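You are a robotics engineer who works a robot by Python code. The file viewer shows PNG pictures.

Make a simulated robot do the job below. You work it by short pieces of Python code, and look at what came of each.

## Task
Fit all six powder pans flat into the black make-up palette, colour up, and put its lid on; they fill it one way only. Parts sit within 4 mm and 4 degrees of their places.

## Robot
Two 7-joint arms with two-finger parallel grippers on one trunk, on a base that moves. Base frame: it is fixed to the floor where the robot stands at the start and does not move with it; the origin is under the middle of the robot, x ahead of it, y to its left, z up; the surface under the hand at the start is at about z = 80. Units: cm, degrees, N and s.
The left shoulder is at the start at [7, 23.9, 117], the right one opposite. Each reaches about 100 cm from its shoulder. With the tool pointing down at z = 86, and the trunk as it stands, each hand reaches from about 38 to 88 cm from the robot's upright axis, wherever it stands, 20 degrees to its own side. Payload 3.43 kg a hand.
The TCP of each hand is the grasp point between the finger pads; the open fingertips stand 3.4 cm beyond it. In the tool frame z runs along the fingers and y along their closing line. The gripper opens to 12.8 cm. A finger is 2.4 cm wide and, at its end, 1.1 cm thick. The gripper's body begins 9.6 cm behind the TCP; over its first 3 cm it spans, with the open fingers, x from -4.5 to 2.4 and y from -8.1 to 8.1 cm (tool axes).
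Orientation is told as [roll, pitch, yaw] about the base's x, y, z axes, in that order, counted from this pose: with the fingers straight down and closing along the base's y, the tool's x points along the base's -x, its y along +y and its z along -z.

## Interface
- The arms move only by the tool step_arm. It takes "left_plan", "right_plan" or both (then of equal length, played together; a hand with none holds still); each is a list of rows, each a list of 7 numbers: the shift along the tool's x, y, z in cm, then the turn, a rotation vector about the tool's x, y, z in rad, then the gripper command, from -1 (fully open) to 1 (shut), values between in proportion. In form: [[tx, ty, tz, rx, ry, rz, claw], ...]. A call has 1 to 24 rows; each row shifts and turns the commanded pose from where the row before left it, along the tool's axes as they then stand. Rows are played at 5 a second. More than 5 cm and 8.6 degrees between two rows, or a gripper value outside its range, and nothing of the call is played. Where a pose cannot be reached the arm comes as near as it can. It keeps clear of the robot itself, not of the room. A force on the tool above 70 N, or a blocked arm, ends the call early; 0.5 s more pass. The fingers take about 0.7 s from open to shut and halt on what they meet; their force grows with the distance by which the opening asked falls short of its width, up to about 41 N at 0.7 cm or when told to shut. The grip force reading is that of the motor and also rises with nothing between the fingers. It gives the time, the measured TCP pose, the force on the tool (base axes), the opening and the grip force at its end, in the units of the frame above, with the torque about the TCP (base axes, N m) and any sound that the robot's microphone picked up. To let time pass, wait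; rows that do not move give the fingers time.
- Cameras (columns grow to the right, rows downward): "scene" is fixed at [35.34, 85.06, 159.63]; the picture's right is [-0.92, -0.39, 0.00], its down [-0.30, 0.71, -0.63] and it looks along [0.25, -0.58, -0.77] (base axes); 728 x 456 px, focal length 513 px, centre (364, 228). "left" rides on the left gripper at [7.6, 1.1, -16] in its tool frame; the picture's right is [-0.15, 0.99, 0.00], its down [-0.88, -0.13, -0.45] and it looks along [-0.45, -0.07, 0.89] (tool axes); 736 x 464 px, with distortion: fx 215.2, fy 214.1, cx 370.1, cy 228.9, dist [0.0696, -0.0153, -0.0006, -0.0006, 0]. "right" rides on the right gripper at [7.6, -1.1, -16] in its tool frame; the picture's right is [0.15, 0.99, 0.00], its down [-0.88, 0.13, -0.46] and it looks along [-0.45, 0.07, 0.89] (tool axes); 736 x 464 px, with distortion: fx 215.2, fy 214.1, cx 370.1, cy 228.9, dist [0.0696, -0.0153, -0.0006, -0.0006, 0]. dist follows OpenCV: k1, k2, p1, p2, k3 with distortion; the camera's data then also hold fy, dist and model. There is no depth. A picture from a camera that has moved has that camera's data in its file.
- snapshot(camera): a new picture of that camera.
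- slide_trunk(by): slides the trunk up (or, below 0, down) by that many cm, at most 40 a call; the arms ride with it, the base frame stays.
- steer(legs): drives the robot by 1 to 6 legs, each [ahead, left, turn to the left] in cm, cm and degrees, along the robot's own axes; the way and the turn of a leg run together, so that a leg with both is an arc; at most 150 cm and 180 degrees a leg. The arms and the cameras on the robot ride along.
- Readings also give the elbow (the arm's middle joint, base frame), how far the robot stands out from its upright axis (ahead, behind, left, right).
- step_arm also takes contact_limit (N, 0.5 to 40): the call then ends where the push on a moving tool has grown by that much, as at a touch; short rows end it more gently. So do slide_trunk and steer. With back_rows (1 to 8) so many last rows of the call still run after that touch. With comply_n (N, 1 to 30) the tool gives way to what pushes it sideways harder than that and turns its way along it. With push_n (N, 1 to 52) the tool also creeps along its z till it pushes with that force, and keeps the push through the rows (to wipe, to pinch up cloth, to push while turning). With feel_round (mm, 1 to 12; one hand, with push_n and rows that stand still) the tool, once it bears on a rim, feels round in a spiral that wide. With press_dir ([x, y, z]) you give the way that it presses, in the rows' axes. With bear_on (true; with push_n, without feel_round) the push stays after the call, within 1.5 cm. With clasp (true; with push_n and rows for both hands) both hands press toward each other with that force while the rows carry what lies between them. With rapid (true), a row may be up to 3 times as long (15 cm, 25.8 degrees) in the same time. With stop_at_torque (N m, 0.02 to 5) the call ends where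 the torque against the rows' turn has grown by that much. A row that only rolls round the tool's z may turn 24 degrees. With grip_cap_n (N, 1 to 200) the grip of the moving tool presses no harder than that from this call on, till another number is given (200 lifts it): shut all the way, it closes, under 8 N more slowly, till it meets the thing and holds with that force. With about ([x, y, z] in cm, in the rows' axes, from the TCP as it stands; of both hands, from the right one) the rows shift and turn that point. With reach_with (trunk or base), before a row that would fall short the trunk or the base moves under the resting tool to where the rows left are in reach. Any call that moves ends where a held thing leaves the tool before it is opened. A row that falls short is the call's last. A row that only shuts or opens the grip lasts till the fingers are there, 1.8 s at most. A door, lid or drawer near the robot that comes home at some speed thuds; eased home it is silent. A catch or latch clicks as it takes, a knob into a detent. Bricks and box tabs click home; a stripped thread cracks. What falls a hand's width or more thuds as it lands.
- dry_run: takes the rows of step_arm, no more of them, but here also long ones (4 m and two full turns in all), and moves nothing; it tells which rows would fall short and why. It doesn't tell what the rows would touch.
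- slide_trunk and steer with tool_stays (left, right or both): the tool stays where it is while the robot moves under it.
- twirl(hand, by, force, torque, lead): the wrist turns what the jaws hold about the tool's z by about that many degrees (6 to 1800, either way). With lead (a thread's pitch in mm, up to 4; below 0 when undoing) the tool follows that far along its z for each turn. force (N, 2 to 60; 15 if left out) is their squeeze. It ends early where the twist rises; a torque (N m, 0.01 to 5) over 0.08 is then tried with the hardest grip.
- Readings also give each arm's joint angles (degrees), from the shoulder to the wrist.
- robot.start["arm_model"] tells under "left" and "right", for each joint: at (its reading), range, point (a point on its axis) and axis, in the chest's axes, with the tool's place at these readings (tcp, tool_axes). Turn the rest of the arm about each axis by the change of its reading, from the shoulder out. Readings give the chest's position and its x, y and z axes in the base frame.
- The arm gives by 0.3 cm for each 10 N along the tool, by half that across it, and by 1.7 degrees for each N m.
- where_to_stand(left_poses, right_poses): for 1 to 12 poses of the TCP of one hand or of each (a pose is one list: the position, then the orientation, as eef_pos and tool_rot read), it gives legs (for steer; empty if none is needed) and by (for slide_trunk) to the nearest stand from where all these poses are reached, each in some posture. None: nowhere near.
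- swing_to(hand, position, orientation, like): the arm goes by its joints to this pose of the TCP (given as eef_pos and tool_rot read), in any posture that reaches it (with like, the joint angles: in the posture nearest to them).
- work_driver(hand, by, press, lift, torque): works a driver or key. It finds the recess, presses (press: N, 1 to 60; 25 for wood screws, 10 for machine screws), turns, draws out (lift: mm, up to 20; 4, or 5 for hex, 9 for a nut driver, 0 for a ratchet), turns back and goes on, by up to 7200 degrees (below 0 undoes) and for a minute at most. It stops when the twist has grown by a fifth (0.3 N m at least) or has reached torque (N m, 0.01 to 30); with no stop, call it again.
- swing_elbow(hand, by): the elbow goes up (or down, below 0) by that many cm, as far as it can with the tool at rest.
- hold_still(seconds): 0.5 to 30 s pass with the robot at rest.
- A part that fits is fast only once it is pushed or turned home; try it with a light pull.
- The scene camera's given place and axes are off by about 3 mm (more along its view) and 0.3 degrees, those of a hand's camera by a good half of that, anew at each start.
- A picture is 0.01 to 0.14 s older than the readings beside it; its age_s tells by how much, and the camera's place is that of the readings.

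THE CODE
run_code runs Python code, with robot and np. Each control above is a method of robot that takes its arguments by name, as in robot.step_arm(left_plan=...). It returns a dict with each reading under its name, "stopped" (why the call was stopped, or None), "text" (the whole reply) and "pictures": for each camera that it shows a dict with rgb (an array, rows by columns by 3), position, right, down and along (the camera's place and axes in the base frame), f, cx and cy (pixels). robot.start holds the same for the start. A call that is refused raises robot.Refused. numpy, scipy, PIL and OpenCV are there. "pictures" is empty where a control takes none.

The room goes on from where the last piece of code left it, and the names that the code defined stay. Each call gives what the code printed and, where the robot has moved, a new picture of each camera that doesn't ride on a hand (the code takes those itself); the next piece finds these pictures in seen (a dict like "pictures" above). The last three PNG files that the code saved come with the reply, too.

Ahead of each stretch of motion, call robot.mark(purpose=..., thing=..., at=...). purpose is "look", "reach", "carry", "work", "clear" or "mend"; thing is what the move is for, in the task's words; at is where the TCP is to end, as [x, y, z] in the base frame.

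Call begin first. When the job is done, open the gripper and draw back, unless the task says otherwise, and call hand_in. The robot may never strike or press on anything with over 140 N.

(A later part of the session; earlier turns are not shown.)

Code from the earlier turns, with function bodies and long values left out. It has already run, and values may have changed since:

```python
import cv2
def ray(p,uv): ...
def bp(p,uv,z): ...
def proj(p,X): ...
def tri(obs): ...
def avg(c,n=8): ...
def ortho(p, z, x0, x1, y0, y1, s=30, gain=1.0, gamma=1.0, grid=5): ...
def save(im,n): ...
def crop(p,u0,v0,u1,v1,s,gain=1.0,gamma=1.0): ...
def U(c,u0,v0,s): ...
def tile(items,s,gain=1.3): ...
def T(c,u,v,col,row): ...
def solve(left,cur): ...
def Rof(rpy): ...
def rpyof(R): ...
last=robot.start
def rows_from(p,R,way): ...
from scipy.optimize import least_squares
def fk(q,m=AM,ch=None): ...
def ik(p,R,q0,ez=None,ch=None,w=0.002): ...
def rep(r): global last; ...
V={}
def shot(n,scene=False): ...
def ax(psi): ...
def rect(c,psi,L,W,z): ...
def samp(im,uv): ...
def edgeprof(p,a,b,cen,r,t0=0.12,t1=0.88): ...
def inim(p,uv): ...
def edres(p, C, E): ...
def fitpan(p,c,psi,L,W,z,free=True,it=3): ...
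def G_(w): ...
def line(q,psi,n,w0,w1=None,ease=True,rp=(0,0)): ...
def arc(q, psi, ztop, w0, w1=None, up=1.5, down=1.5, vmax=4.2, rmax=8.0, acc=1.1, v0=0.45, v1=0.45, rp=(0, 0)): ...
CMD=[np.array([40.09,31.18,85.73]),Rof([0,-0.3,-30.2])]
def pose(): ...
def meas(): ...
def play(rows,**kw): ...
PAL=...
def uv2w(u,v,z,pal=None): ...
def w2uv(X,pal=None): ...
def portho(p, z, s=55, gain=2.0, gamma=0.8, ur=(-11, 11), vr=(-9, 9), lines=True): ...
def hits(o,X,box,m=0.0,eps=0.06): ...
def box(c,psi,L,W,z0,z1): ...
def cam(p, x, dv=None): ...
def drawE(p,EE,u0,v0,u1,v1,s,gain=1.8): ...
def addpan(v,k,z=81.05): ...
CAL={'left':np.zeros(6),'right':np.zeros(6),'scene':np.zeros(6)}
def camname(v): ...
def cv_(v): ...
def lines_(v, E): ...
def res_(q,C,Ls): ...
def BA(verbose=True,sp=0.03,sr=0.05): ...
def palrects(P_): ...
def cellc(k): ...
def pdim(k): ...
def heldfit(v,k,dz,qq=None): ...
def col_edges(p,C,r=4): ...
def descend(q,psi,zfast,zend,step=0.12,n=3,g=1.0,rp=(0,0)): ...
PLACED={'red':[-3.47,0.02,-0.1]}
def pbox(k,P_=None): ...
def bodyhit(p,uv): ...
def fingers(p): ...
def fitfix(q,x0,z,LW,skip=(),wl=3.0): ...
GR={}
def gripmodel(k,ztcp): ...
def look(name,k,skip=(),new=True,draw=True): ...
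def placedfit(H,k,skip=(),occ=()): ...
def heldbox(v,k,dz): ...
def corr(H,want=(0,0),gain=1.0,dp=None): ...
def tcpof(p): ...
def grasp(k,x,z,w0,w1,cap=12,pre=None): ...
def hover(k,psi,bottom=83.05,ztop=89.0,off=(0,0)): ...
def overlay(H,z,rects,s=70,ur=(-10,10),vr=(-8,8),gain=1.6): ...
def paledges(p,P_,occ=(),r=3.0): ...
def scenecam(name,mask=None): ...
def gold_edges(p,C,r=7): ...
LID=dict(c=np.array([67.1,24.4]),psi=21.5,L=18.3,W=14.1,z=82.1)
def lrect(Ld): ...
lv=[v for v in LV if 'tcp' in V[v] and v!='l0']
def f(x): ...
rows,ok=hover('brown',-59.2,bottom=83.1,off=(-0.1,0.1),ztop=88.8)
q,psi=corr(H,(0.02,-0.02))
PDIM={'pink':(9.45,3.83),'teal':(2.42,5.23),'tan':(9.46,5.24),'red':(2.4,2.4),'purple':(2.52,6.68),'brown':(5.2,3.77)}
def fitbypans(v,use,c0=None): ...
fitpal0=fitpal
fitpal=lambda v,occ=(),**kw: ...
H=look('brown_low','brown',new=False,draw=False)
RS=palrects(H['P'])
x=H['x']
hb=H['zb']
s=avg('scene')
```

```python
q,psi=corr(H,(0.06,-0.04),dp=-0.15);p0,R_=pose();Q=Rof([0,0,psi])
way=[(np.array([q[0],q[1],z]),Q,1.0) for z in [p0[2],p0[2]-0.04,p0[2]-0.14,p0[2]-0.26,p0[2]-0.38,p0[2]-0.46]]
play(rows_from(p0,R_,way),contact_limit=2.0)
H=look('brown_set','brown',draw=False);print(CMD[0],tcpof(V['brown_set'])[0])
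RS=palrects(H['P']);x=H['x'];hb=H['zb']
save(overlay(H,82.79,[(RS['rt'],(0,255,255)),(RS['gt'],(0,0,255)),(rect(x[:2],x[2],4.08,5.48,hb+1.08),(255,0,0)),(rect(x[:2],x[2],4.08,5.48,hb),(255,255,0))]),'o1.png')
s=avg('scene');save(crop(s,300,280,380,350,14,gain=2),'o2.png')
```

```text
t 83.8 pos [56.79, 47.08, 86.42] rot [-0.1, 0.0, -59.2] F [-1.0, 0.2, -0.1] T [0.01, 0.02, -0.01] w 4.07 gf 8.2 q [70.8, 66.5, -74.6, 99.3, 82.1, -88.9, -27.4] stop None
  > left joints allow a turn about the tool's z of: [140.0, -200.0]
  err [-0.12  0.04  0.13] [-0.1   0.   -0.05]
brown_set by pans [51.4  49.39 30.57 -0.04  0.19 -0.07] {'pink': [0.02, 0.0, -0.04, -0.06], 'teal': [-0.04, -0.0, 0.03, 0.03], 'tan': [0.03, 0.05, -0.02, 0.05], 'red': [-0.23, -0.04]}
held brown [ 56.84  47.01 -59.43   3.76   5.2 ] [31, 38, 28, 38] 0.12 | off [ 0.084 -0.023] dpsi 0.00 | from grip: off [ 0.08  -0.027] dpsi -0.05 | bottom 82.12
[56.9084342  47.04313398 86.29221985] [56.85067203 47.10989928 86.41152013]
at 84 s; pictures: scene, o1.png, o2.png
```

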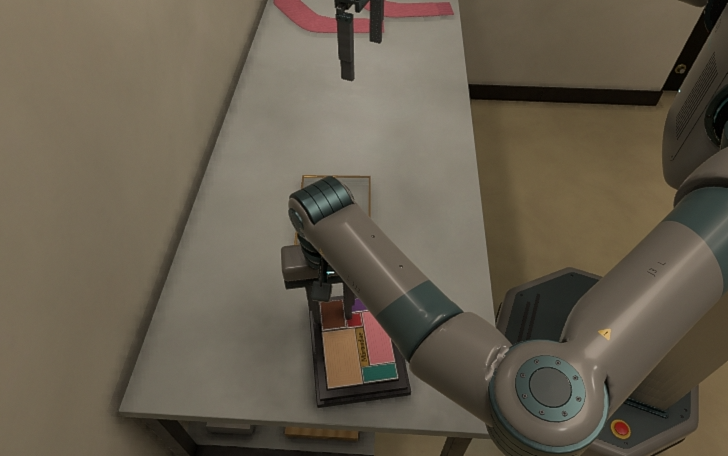

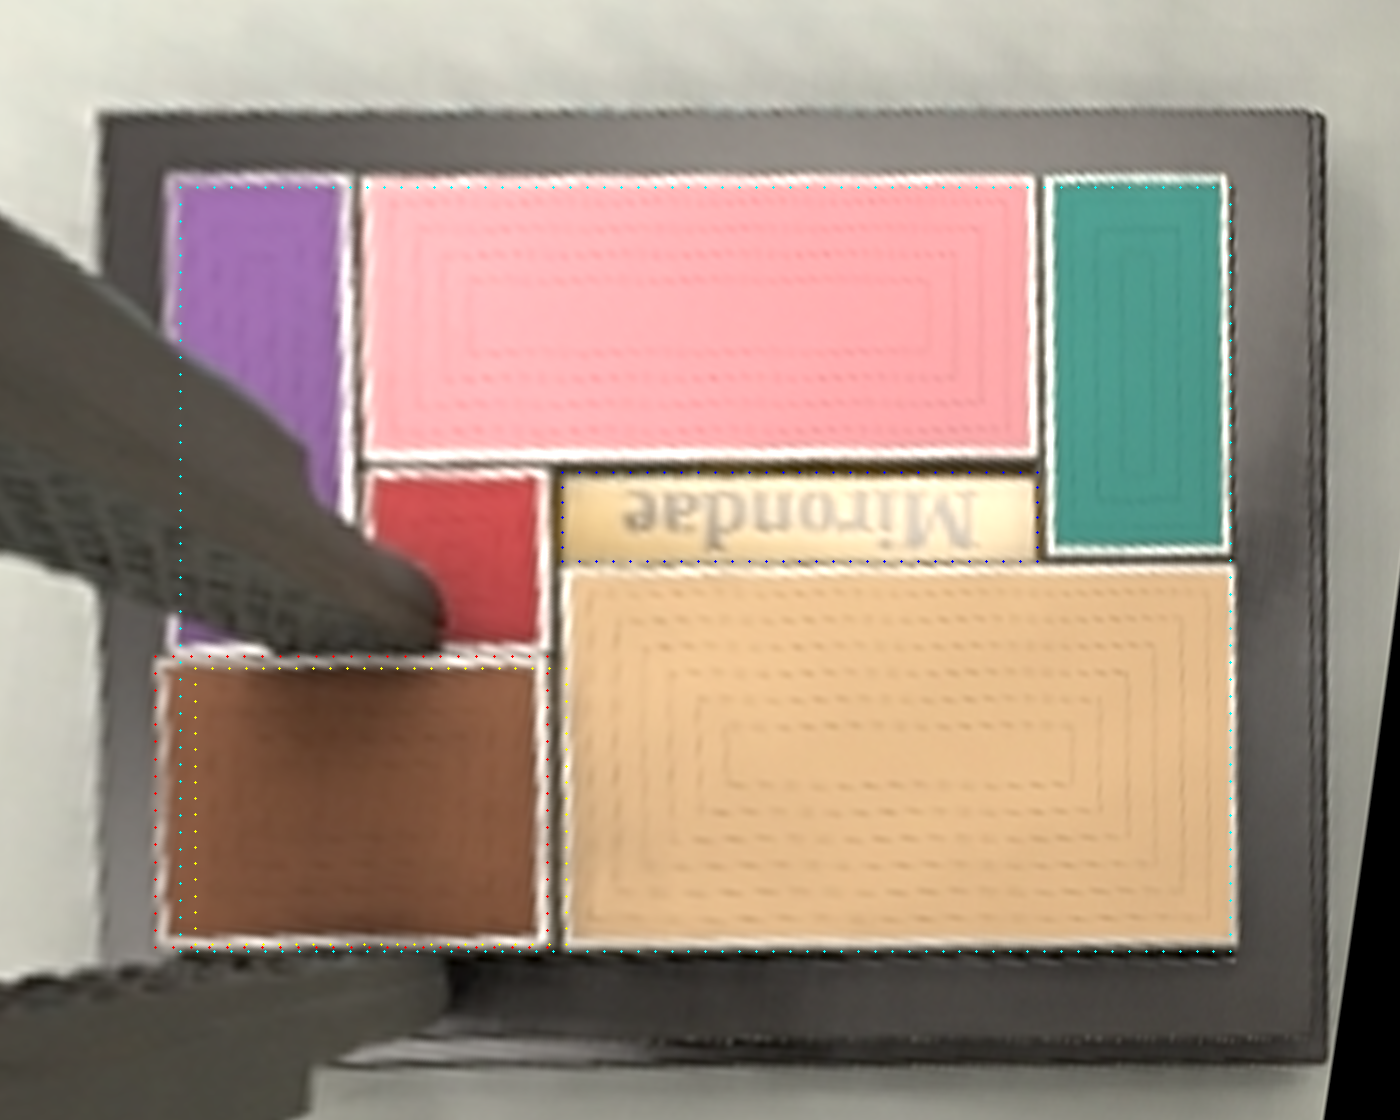

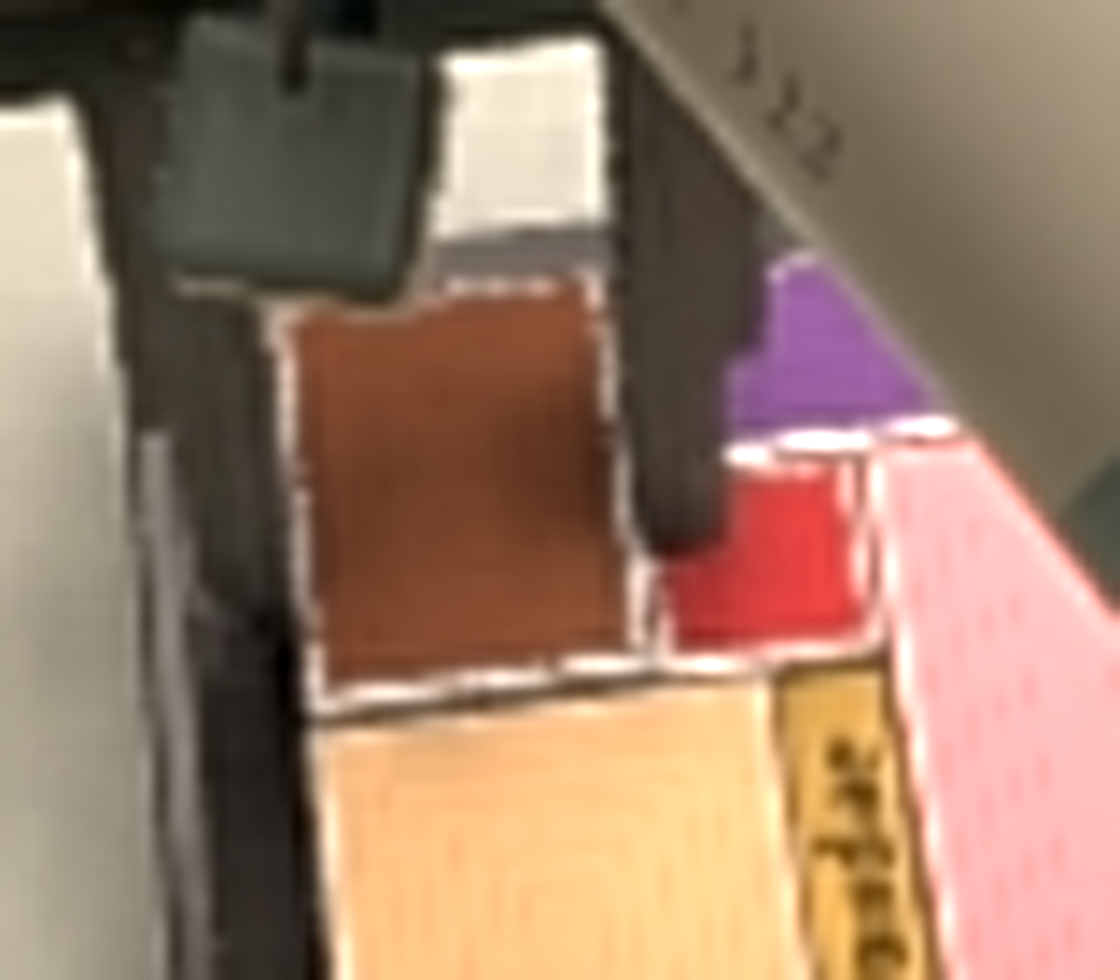

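```python
play([[0,0,0.1,0,0,0,1]],contact_limit=2.0)
robot.mark(purpose='clear',thing='brown powder pan',at=[56.85,47.1,86.3])
play([[0,0,0,0,0,0,G_(4.8)]])
p=shot('brown_rel');P_,qq,_=fitbypans('brown_rel',{'pink':(),'teal':(),'tan':()});H=dict(P=P_,q=qq)
PLACED['brown']=placedfit(H,'brown');RS=palrects(P_)
save(overlay(H,82.79,[(RS['gt'],(0,0,255))]),'o1.png')
s=avg('scene');save(crop(s,300,280,380,350,14,gain=2),'o2.png')
```

```text
t 84.8 pos [56.79, 47.09, 86.39] rot [-0.1, 0.0, -59.2] F [0.1, -0.8, -0.8] T [0.02, 0.01, -0.02] w 4.07 gf 8.8 q [70.7, 66.5, -74.5, 99.2, 82.1, -88.9, -27.4] stop stopped in row 1 (left hand): the force on the tool changed by as much as was asked; the commanded pose now lies on the row's line, as far along as the tool got
  > left joints allow a turn about the tool's z of: [140.0, -200.0]
  > stopped in row 1 (left hand): the force on the tool changed by as much as was asked; the commanded pose now lies on the row's line, as far along as the tool got
  err [-0.12  0.05  0.1 ] [-0.1   0.   -0.05]
t 85.3 pos [56.83, 47.06, 86.3] rot [-0.2, -0.1, -59.2] F [-0.3, 1.1, 0.9] T [0.0, -0.04, -0.03] w 4.78 gf 0.0 q [70.7, 66.4, -74.5, 99.3, 82.2, -88.9, -27.3] stop None
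  > left joints allow a turn about the tool's z of: [140.0, -200.0]
  err [-0.08  0.02  0.01] [-0.2  -0.1  -0.05]
brown_rel by pans [51.49 49.39 30.69 -0.08  0.09 -0.2 ] {'pink': [-0.0, -0.01, -0.01, -0.04], 'teal': [-0.03, -0.01, 0.02, 0.04], 'tan': [0.02, 0.06, -0.0, 0.03]}
placed brown off [ 0.086 -0.065] dpsi -0.17 [5.2  3.77] [38, 31, 38, 28] 0.12
at 85 s; pictures: scene, o1.png, o2.png
```

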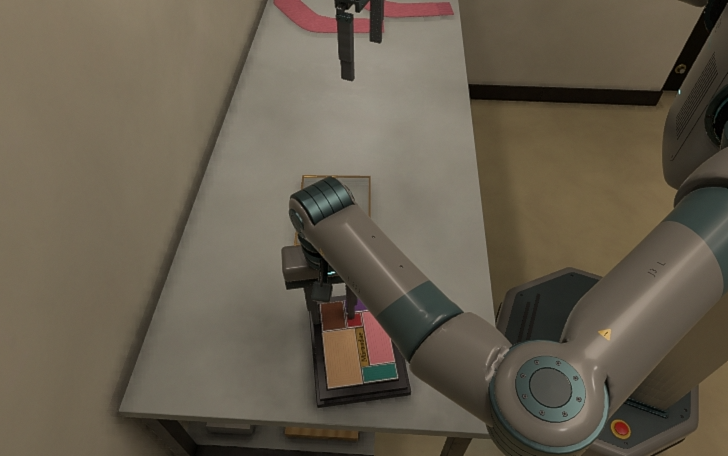

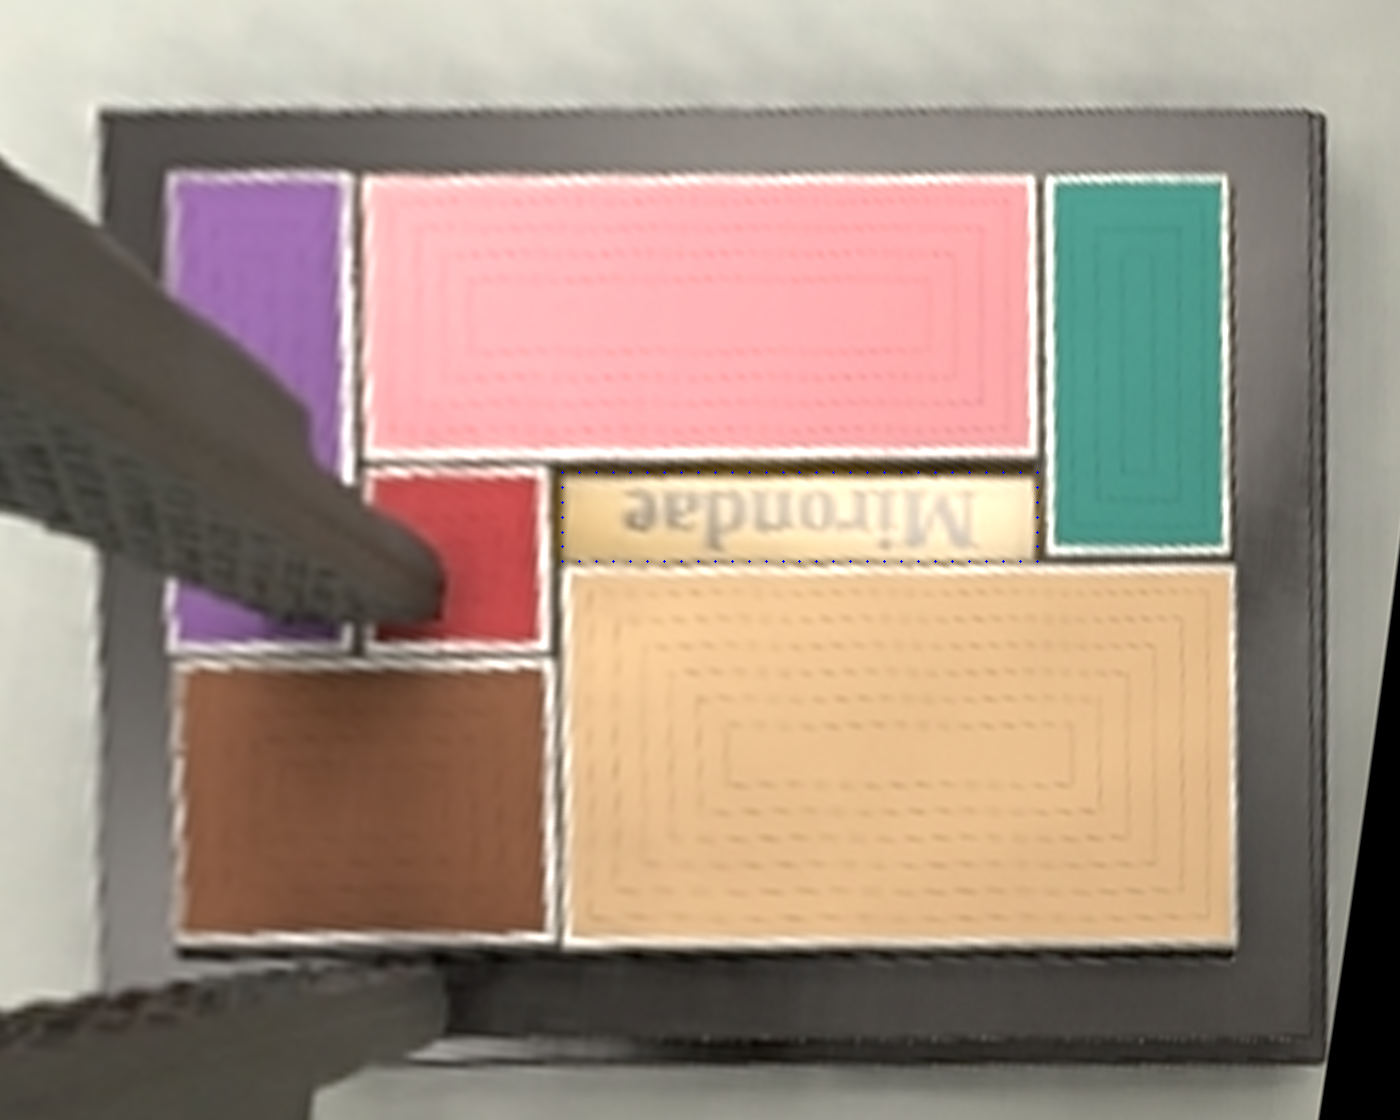

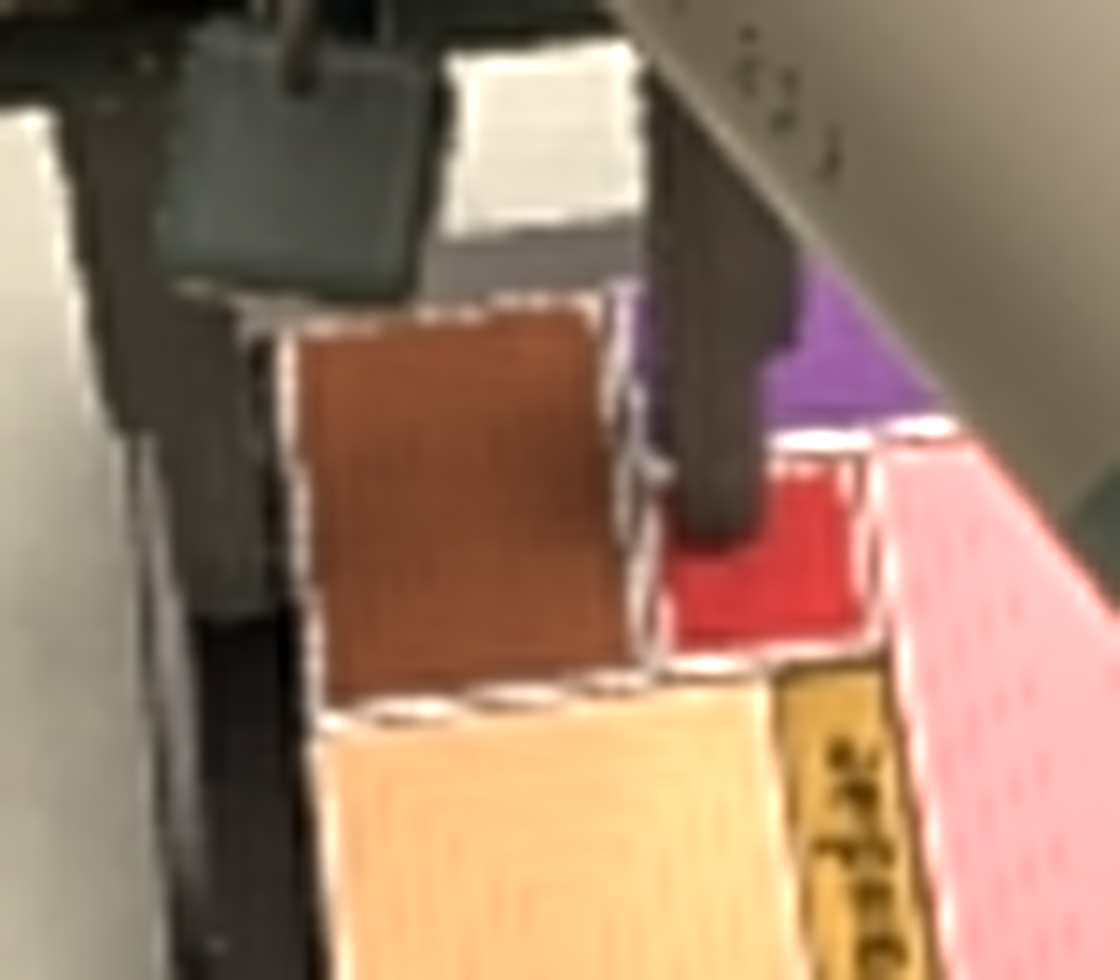

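```python
fitpal=fitpal0
dvp=dict(zip(lv,s_.x[21:].reshape(-1,6))) if False else {'purple_grip':np.array([-0.15,0.13,-0.02,-0.01,0.01,0.01])}
q=cam(V['purple_grip'],CAL['left'],dvp['purple_grip'])
def dots(im,q,X,u0,v0,s,col,r=2):
    for uv in proj(q,X): cv2.circle(im,(int((uv[0]-u0+.5)*s),int((uv[1]-v0+.5)*s)),r,col,-1)
def circ(c,r,z,n=36): t=np.linspace(0,2*np.pi,n);return np.c_[c[0]+r*np.cos(t),c[1]+r*np.sin(t),np.full(n,z)]
def rdots(C,n=30): return np.vstack([C[i]+(C[(i+1)%4]-C[i])*np.linspace(0,1,n)[:,None] for i in range(4)])
u0,v0,s=600,225,14;im=crop(q,u0,v0,690,285,s,gain=1.4)
for r,z,col in [(1.3,84.35,(255,0,0)),(1.3,82.9,(0,255,0)),(0.8,82.1,(0,0,255))]: dots(im,q,circ(LID['c'],r,z),u0,v0,s,col)
save(im,'o0.png')
u0,v0,s=630,60,10;im=crop(q,u0,v0,736,180,s,gain=1.5)
dots(im,q,rdots(rect(LID['c'],LID['psi'],18.8,14.6,80.03),60),u0,v0,s,(255,0,0));dots(im,q,rdots(rect(LID['c'],LID['psi'],18.1,13.9,80.03),60),u0,v0,s,(0,0,255));dots(im,q,rdots(rect(LID['c'],LID['psi'],18.8,14.6,82.1),60),u0,v0,s,(0,255,0))
save(im,'o1.png')
save(crop(V['teal_at'],0,0,120,160,8,gain=1.3),'o2.png')
```

```text
at 85 s; pictures: o0.png, o1.png, o2.png
```

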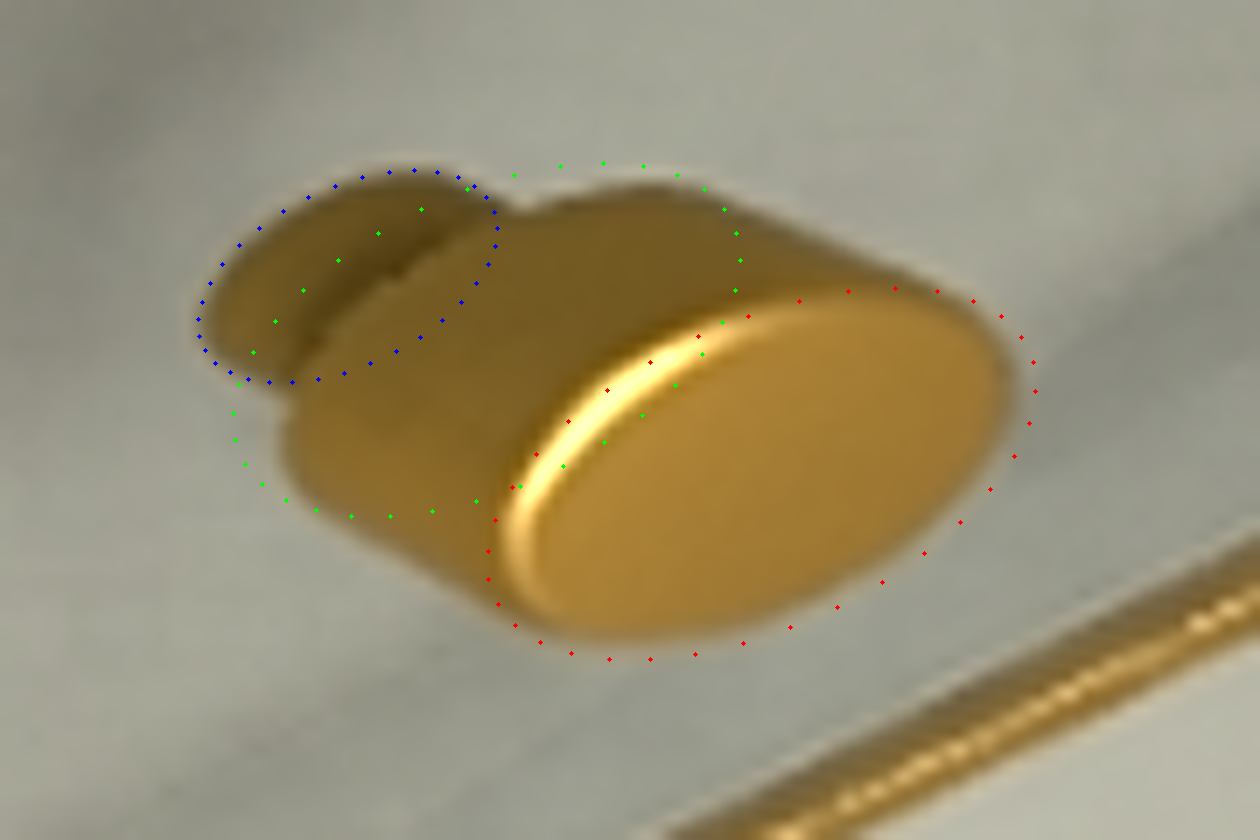

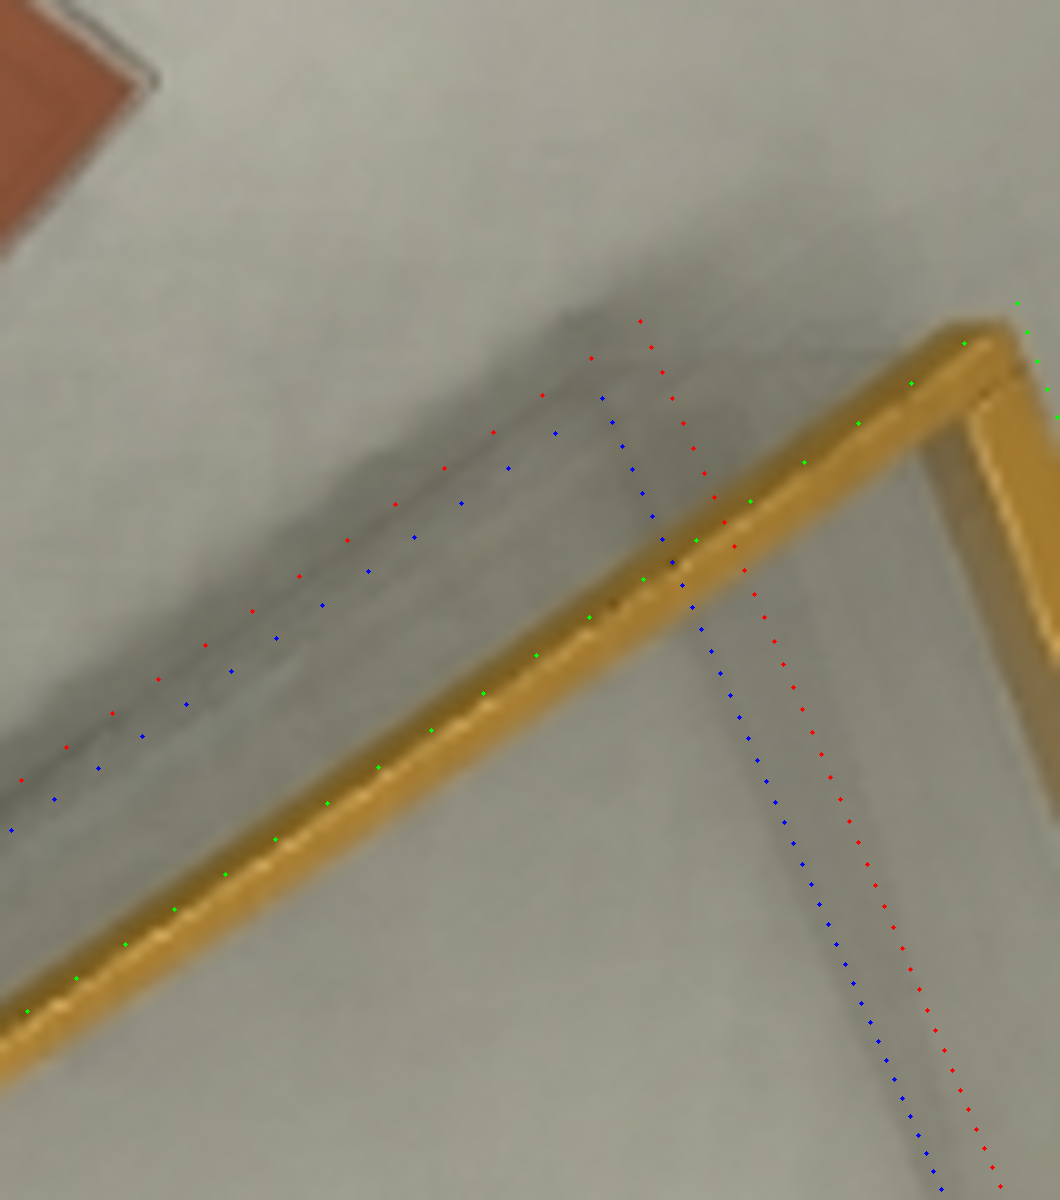

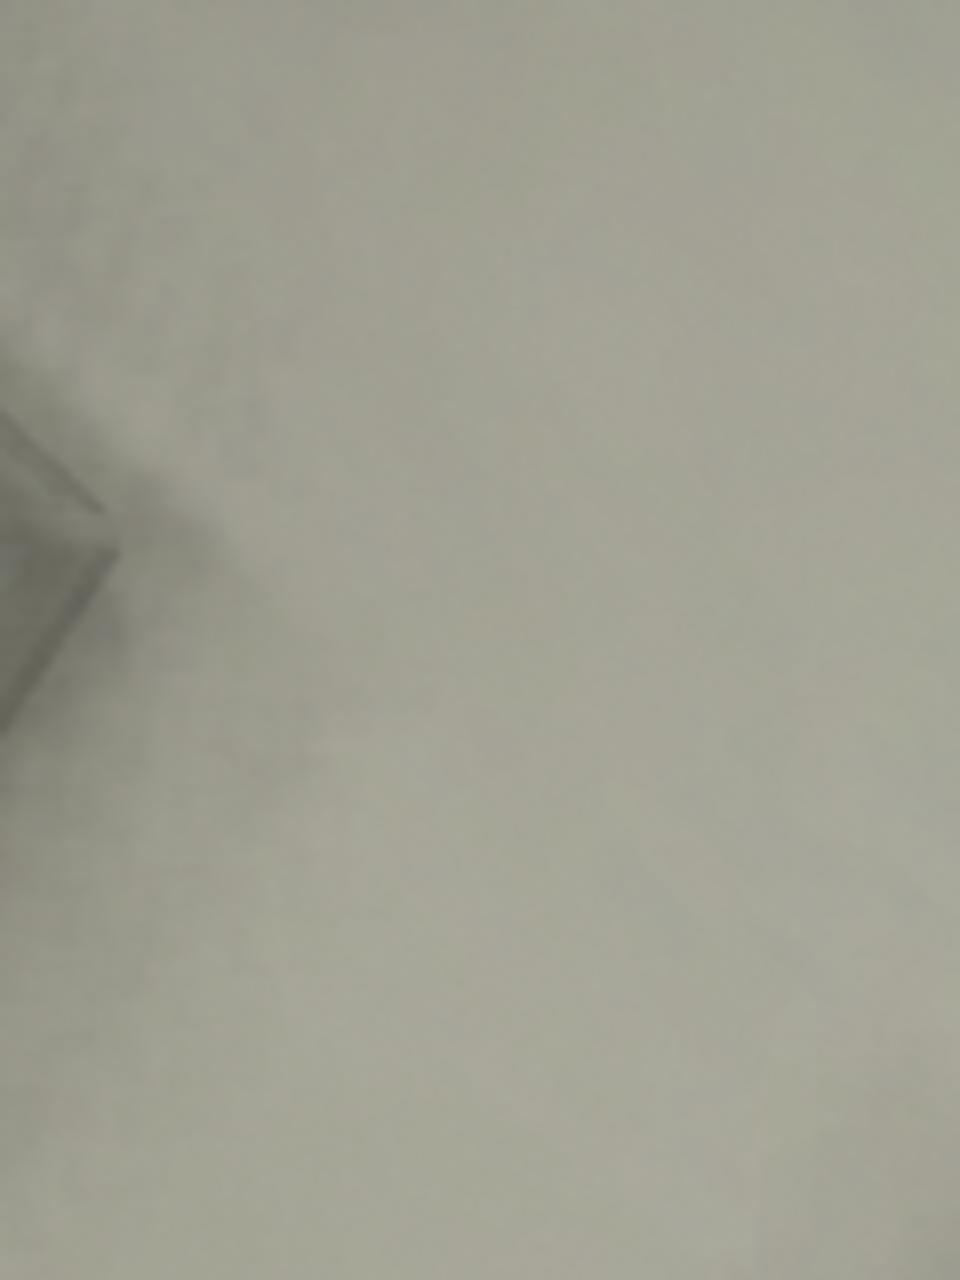

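```python
robot.mark(purpose='reach',thing='palette lid',at=[67.15,24.43,85.95])
rows=arc([67.2,24.45,88.5],22.34-90,91.0,4.8,4.8,up=1.8,down=0.6);dr=robot.dry_run(left_plan=rows+[[0,0,2.5,0,0,0,0.25]])['text'];print(len(rows),dr)
def fitlid(v,qq,c,psi,z,freez=False,rs=(8,6)):
    x=np.r_[c,psi,z]
    for r in rs:
        E=gold_edges(qq,rect(x[:2],x[2],LID['L'],LID['W'],x[3]),r);Ls=lines_(v,E)
        x=least_squares(lambda x:np.concatenate([a/0.25 for a in res_(qq,rect(x[:2],x[2],LID['L'],LID['W'],x[3]),Ls)]+[[(x[3]-z)/(0.3 if freez else 0.01)]]),x,loss='soft_l1',x_scale=0.1).x
    print(v,'lid',x.round(2),[len(e) for e in E],[round(float(a.mean()),2) for a in res_(qq,rect(x[:2],x[2],LID['L'],LID['W'],x[3]),Ls)]);return x,E
if 'every row' in dr:
    play(rows);p=shot('lid_pre');xl,E=fitlid('lid_pre',cv_('lid_pre'),LID['c'],LID['psi'],82.0,True);print(tcpof(p)[0])
    save(drawE(p,[E],200,40,540,320,4,gain=1.3),'left.png')
    V['s_full']=s=avg('scene');save(crop(s,295,280,425,415,8,gain=1.5),'o0.png')
```

```text
10 every row is in reach
t 87.8 pos [67.05, 24.5, 88.57] rot [0.1, 0.1, -67.3] F [-1.0, -0.5, 0.4] T [-0.03, -0.01, 0.01] w 4.78 gf 0.1 q [77.0, 37.4, -75.7, 88.3, 79.0, -96.0, -18.4] stop None
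  > left joints allow a turn about the tool's z of: [150.0, -200.0]
  err [-0.15  0.05  0.07] [0.1  0.1  0.36]
lid_pre lid [67.08 24.28 22.26 82.11] [26, 47, 32, 17] [-0.06, 0.03, -0.05, 0.08]
[67.16780794 24.42846174 88.63261592]
at 88 s; pictures: scene, left.png, o0.png
```

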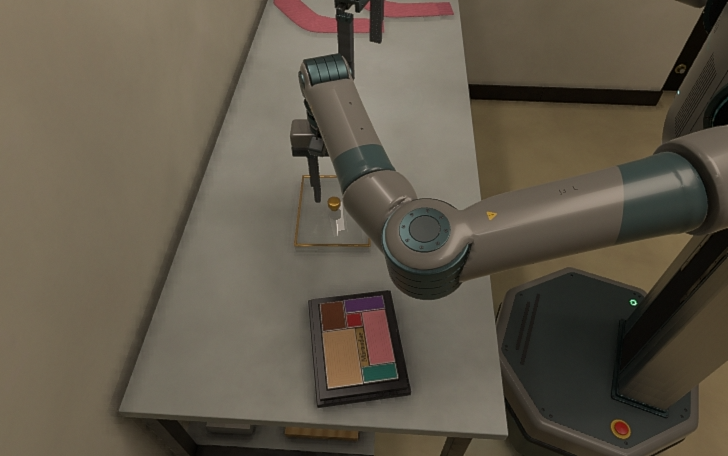

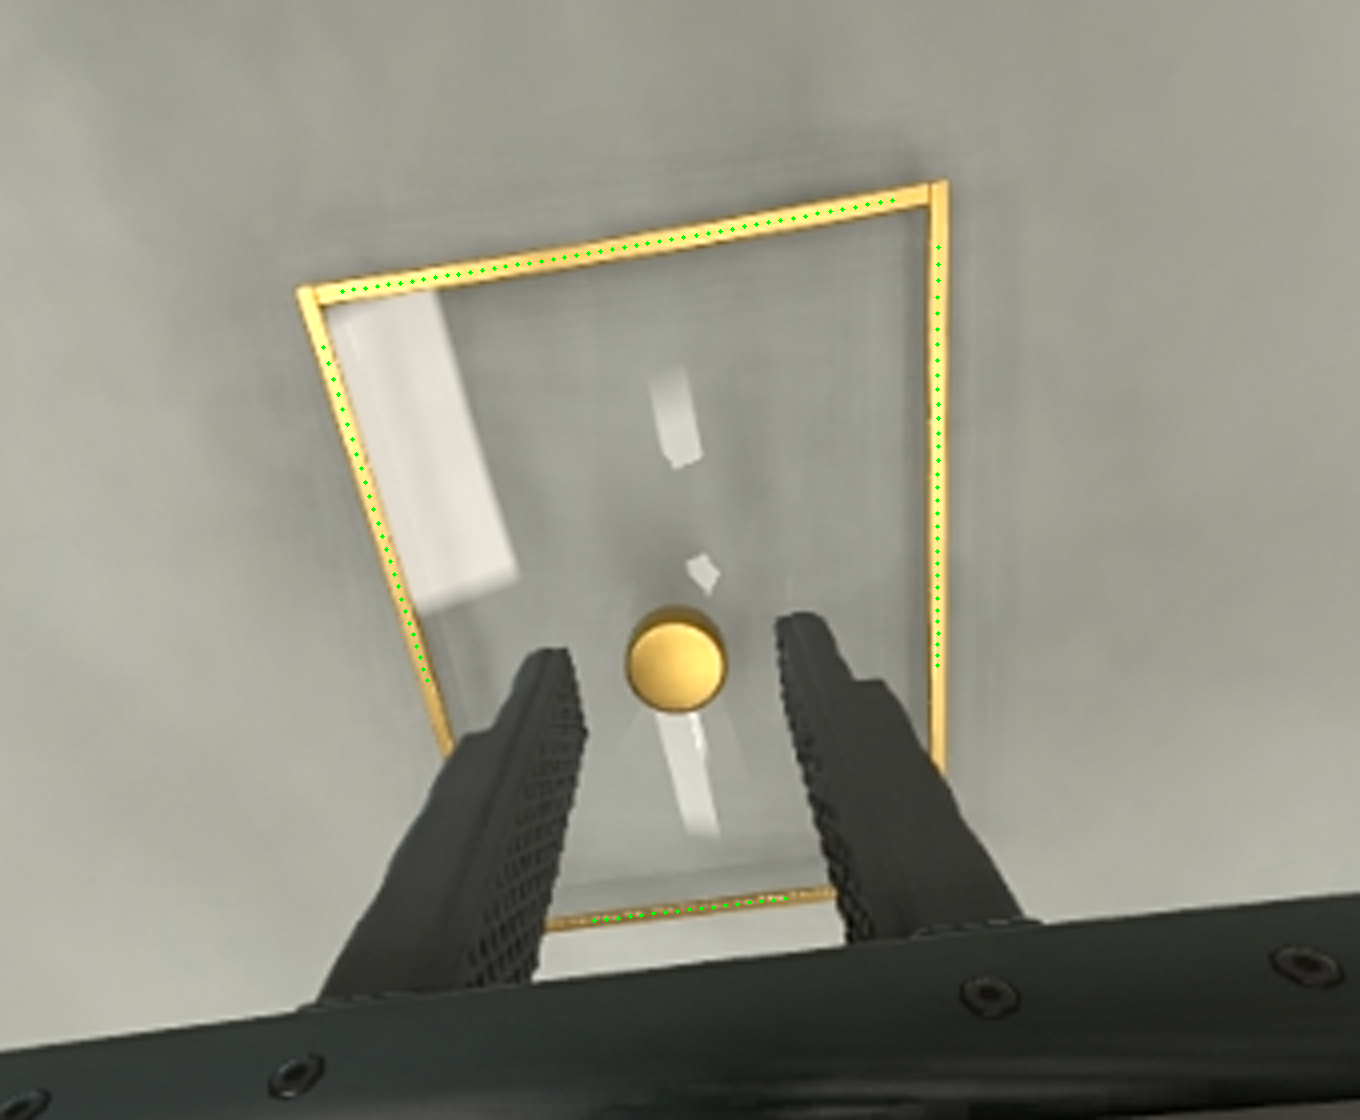

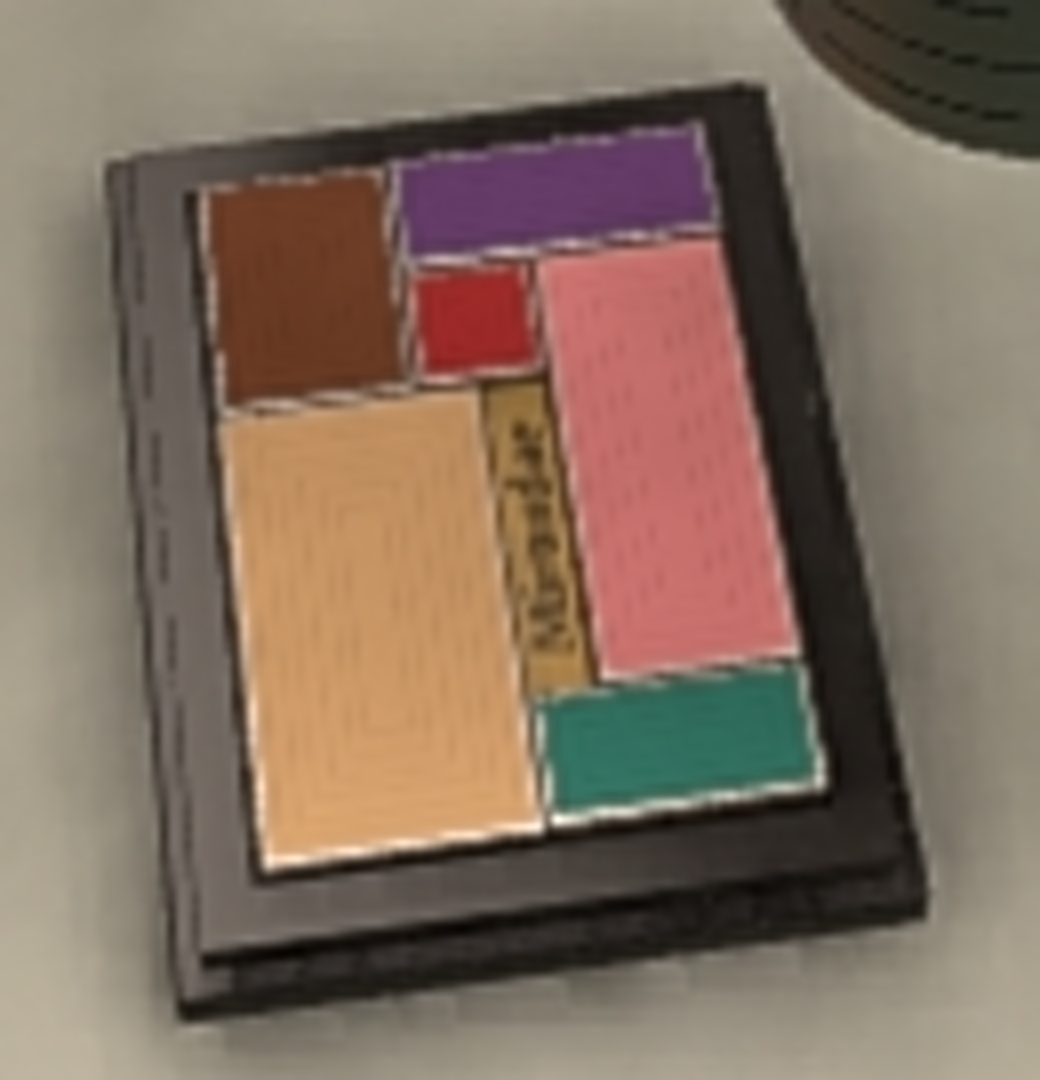

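```python
play(line(CMD[0]+[-0.04,-0.12,85.95-CMD[0][2]],-67.7,3,4.8,4.0),contact_limit=4)
p=shot('lid_at');xl,E=fitlid('lid_at',cv_('lid_at'),xl[:2],xl[2],82.0,True);print(tcpof(p)[0])
if not last['stopped'] and np.linalg.norm(xl[:2]-tcpof(p)[0][:2])<0.3:
    play([[0,0,0,0,0,0,1]]*2,grip_cap_n=28)
    p=shot('lid_grip');xl,E=fitlid('lid_grip',cv_('lid_grip'),xl[:2],xl[2],82.0,True);t_,R_=tcpof(p)
    GR['lid']=dict(loc=R_.T@(np.r_[xl[:2],xl[3]]-t_),dp=xl[2]-rpyof(R_)[2]);print(t_,GR['lid'])
save(drawE(p,[E],200,40,540,320,4,gain=1.3),'left.png')
```

```text
t 89.4 pos [67.21, 24.37, 86.01] rot [-0.1, 0.1, -67.4] F [-0.4, -0.9, 0.5] T [0.01, 0.01, -0.03] w 4.14 gf 0.1 q [75.3, 37.3, -77.1, 87.6, 78.0, -93.4, -18.8] stop None
  > left joints allow a turn about the tool's z of: [150.0, -200.0]
  err [0.05 0.04 0.06] [-0.1  0.1  0.3]
lid_at lid [67.11 24.38 22.3  82.14] [32, 55, 40, 0] [-0.0, -0.0, -0.0]
[67.14730154 24.38805961 85.96277146]
t 91.1 pos [67.26, 24.36, 85.97] rot [-0.2, 0.0, -67.5] F [-0.4, 1.2, 0.1] T [0.01, 0.13, -0.03] w 2.49 gf 24.4 q [75.3, 37.2, -77.0, 87.4, 78.0, -93.3, -19.0] stop None
  > left joints allow a turn about the tool's z of: [150.0, -200.0]
  err [0.1  0.03 0.02] [-0.2  0.   0.2]
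lid_grip lid [66.92 24.36 22.16 82.22] [39, 55, 49, 0] [-0.0, -0.0, -0.0]
[67.02151006 24.32744906 86.00097951] {'loc': array([ 0.05937295, -0.06091503,  3.78626133]), 'dp': np.float64(89.7036454382914)}
at 91 s; pictures: scene, left.png
```

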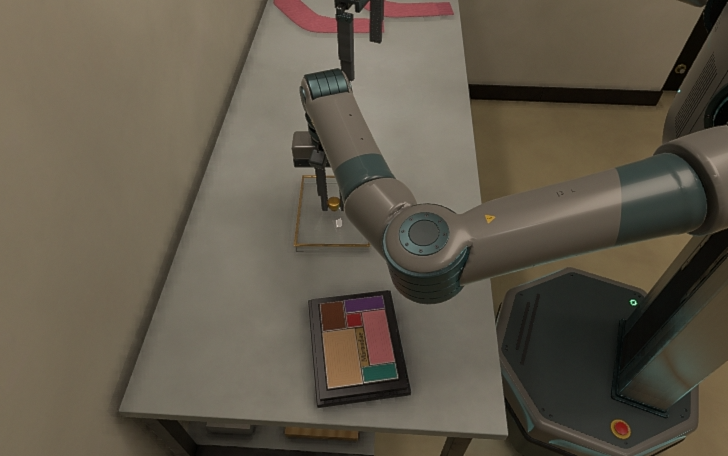

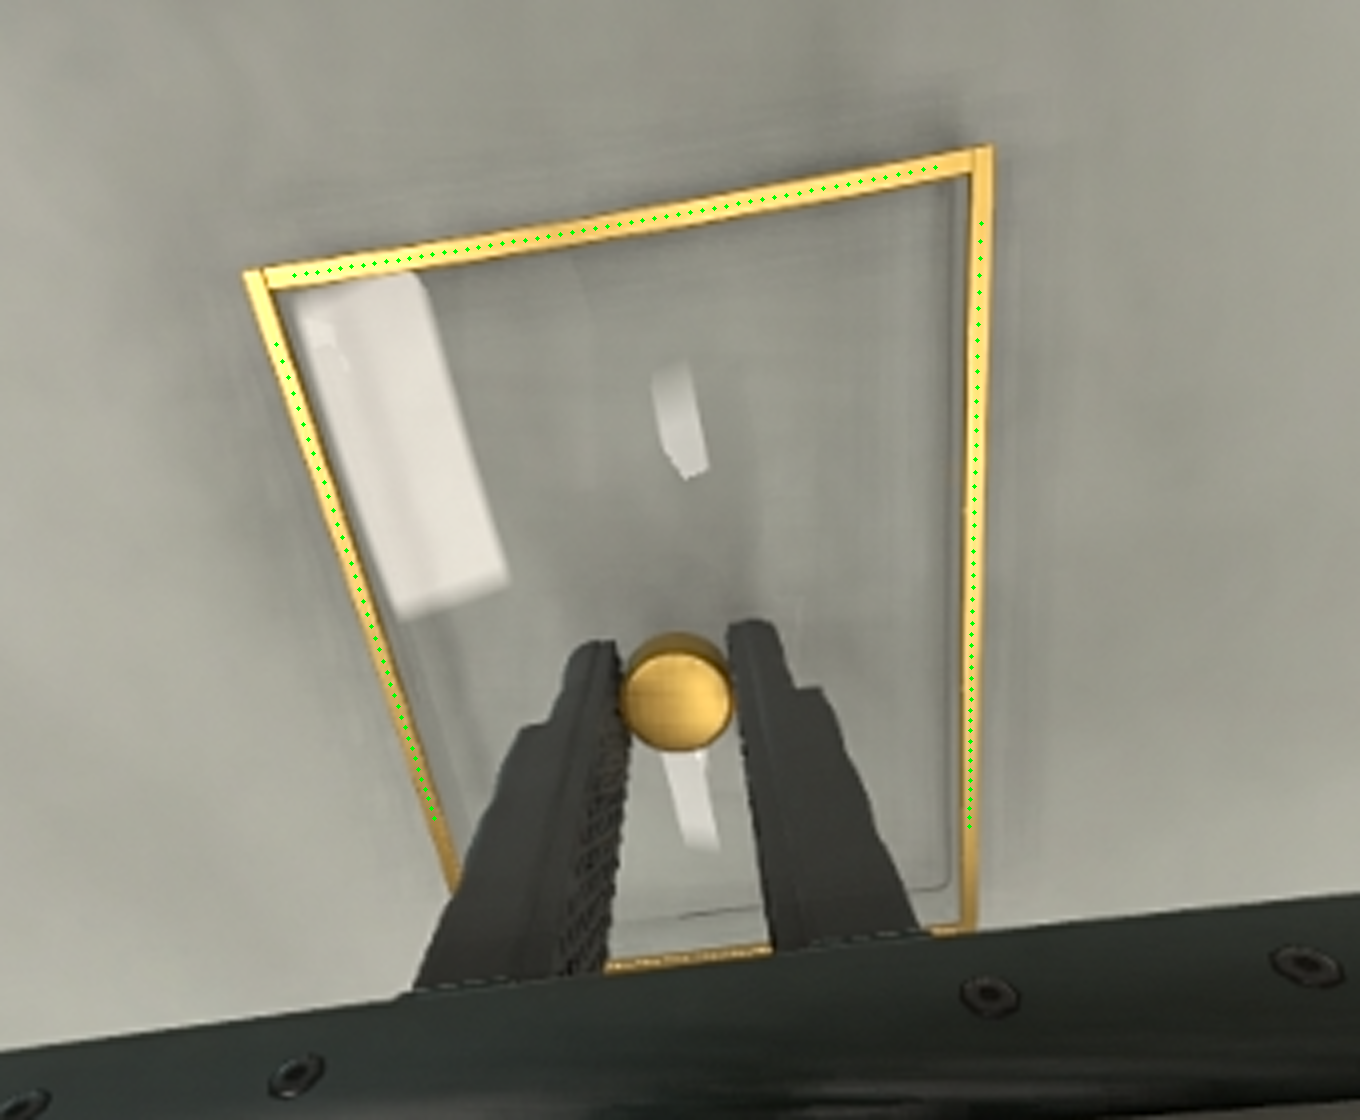

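```python
psi=30.8-GR['lid']['dp']-0.15;Rg=Rof([0,0,psi]);tg=np.array([51.5,49.45,88.6]);tg[:2]-=(Rg@GR['lid']['loc'])[:2]
robot.mark(purpose='carry',thing='palette lid',at=[round(tg[0],2),round(tg[1],2),87.3])
rows=arc(tg,psi,92.0,0,0,up=2.6,down=1.4,acc=0.9);dr=robot.dry_run(left_plan=rows)['text'];print(len(rows),dr)
def looklid(name,new=True):
    p=shot(name) if new else V[name]
    P_,qq,_=fitbypans(name,{'pink':(),'teal':(),'tan':()})
    t_,R_=tcpof(p);c=t_+R_@GR['lid']['loc'];z=c[2]+qq['position'][2]-cv_(name)['position'][2]
    xl,E=fitlid(name,qq,c[:2],rpyof(R_)[2]+GR['lid']['dp'],z,True,rs=(6,5))
    off=w2uv(xl[:2],P_);dp=xl[2]-P_['psi'];print('lid off',off.round(3),'dpsi %.2f'%dp,'z pred %.2f'%z,'tcp',t_.round(2))
    save(drawE(p,[E],220,40,520,300,4,gain=1.4),'o0.png')
    return dict(P=P_,q=qq,off=off,dp=dp,x=xl)
if 'every row' in dr:
    play(rows);H=looklid('lid_hov')
    s=avg('scene');save(crop(s,295,275,425,415,8,gain=1.7),'o1.png')
```

```text
13 every row is in reach
t 94.2 pos [51.47, 49.42, 88.66] rot [0.1, -0.1, -59.0] F [0.1, -0.1, -1.6] T [0.0, 0.0, -0.03] w 2.49 gf 23.9 q [68.8, 74.7, -71.5, 107.8, 83.9, -89.6, -26.7] stop None
  > left joints allow a turn about the tool's z of: [140.0, -200.0]
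  err [-0.11 -0.01  0.06] [ 0.1  -0.1   0.05]
lid_hov by pans [51.47 49.4  30.5   0.02  0.06 -0.16] {'pink': [-0.01, 0.03, -0.01, -0.53], 'teal': [-0.14, -0.04, -0.1], 'tan': [-0.01, 0.04, 0.02, 0.07]}
lid_hov lid [51.37 49.5  30.72 84.83] [38, 55, 53, 0] [-0.0, -0.0, -0.0]
lid off [ 0.139 -0.039] dpsi 0.22 z pred 84.84 tcp [51.4  49.47 88.61]
at 94 s; pictures: scene, o0.png, o1.png
```

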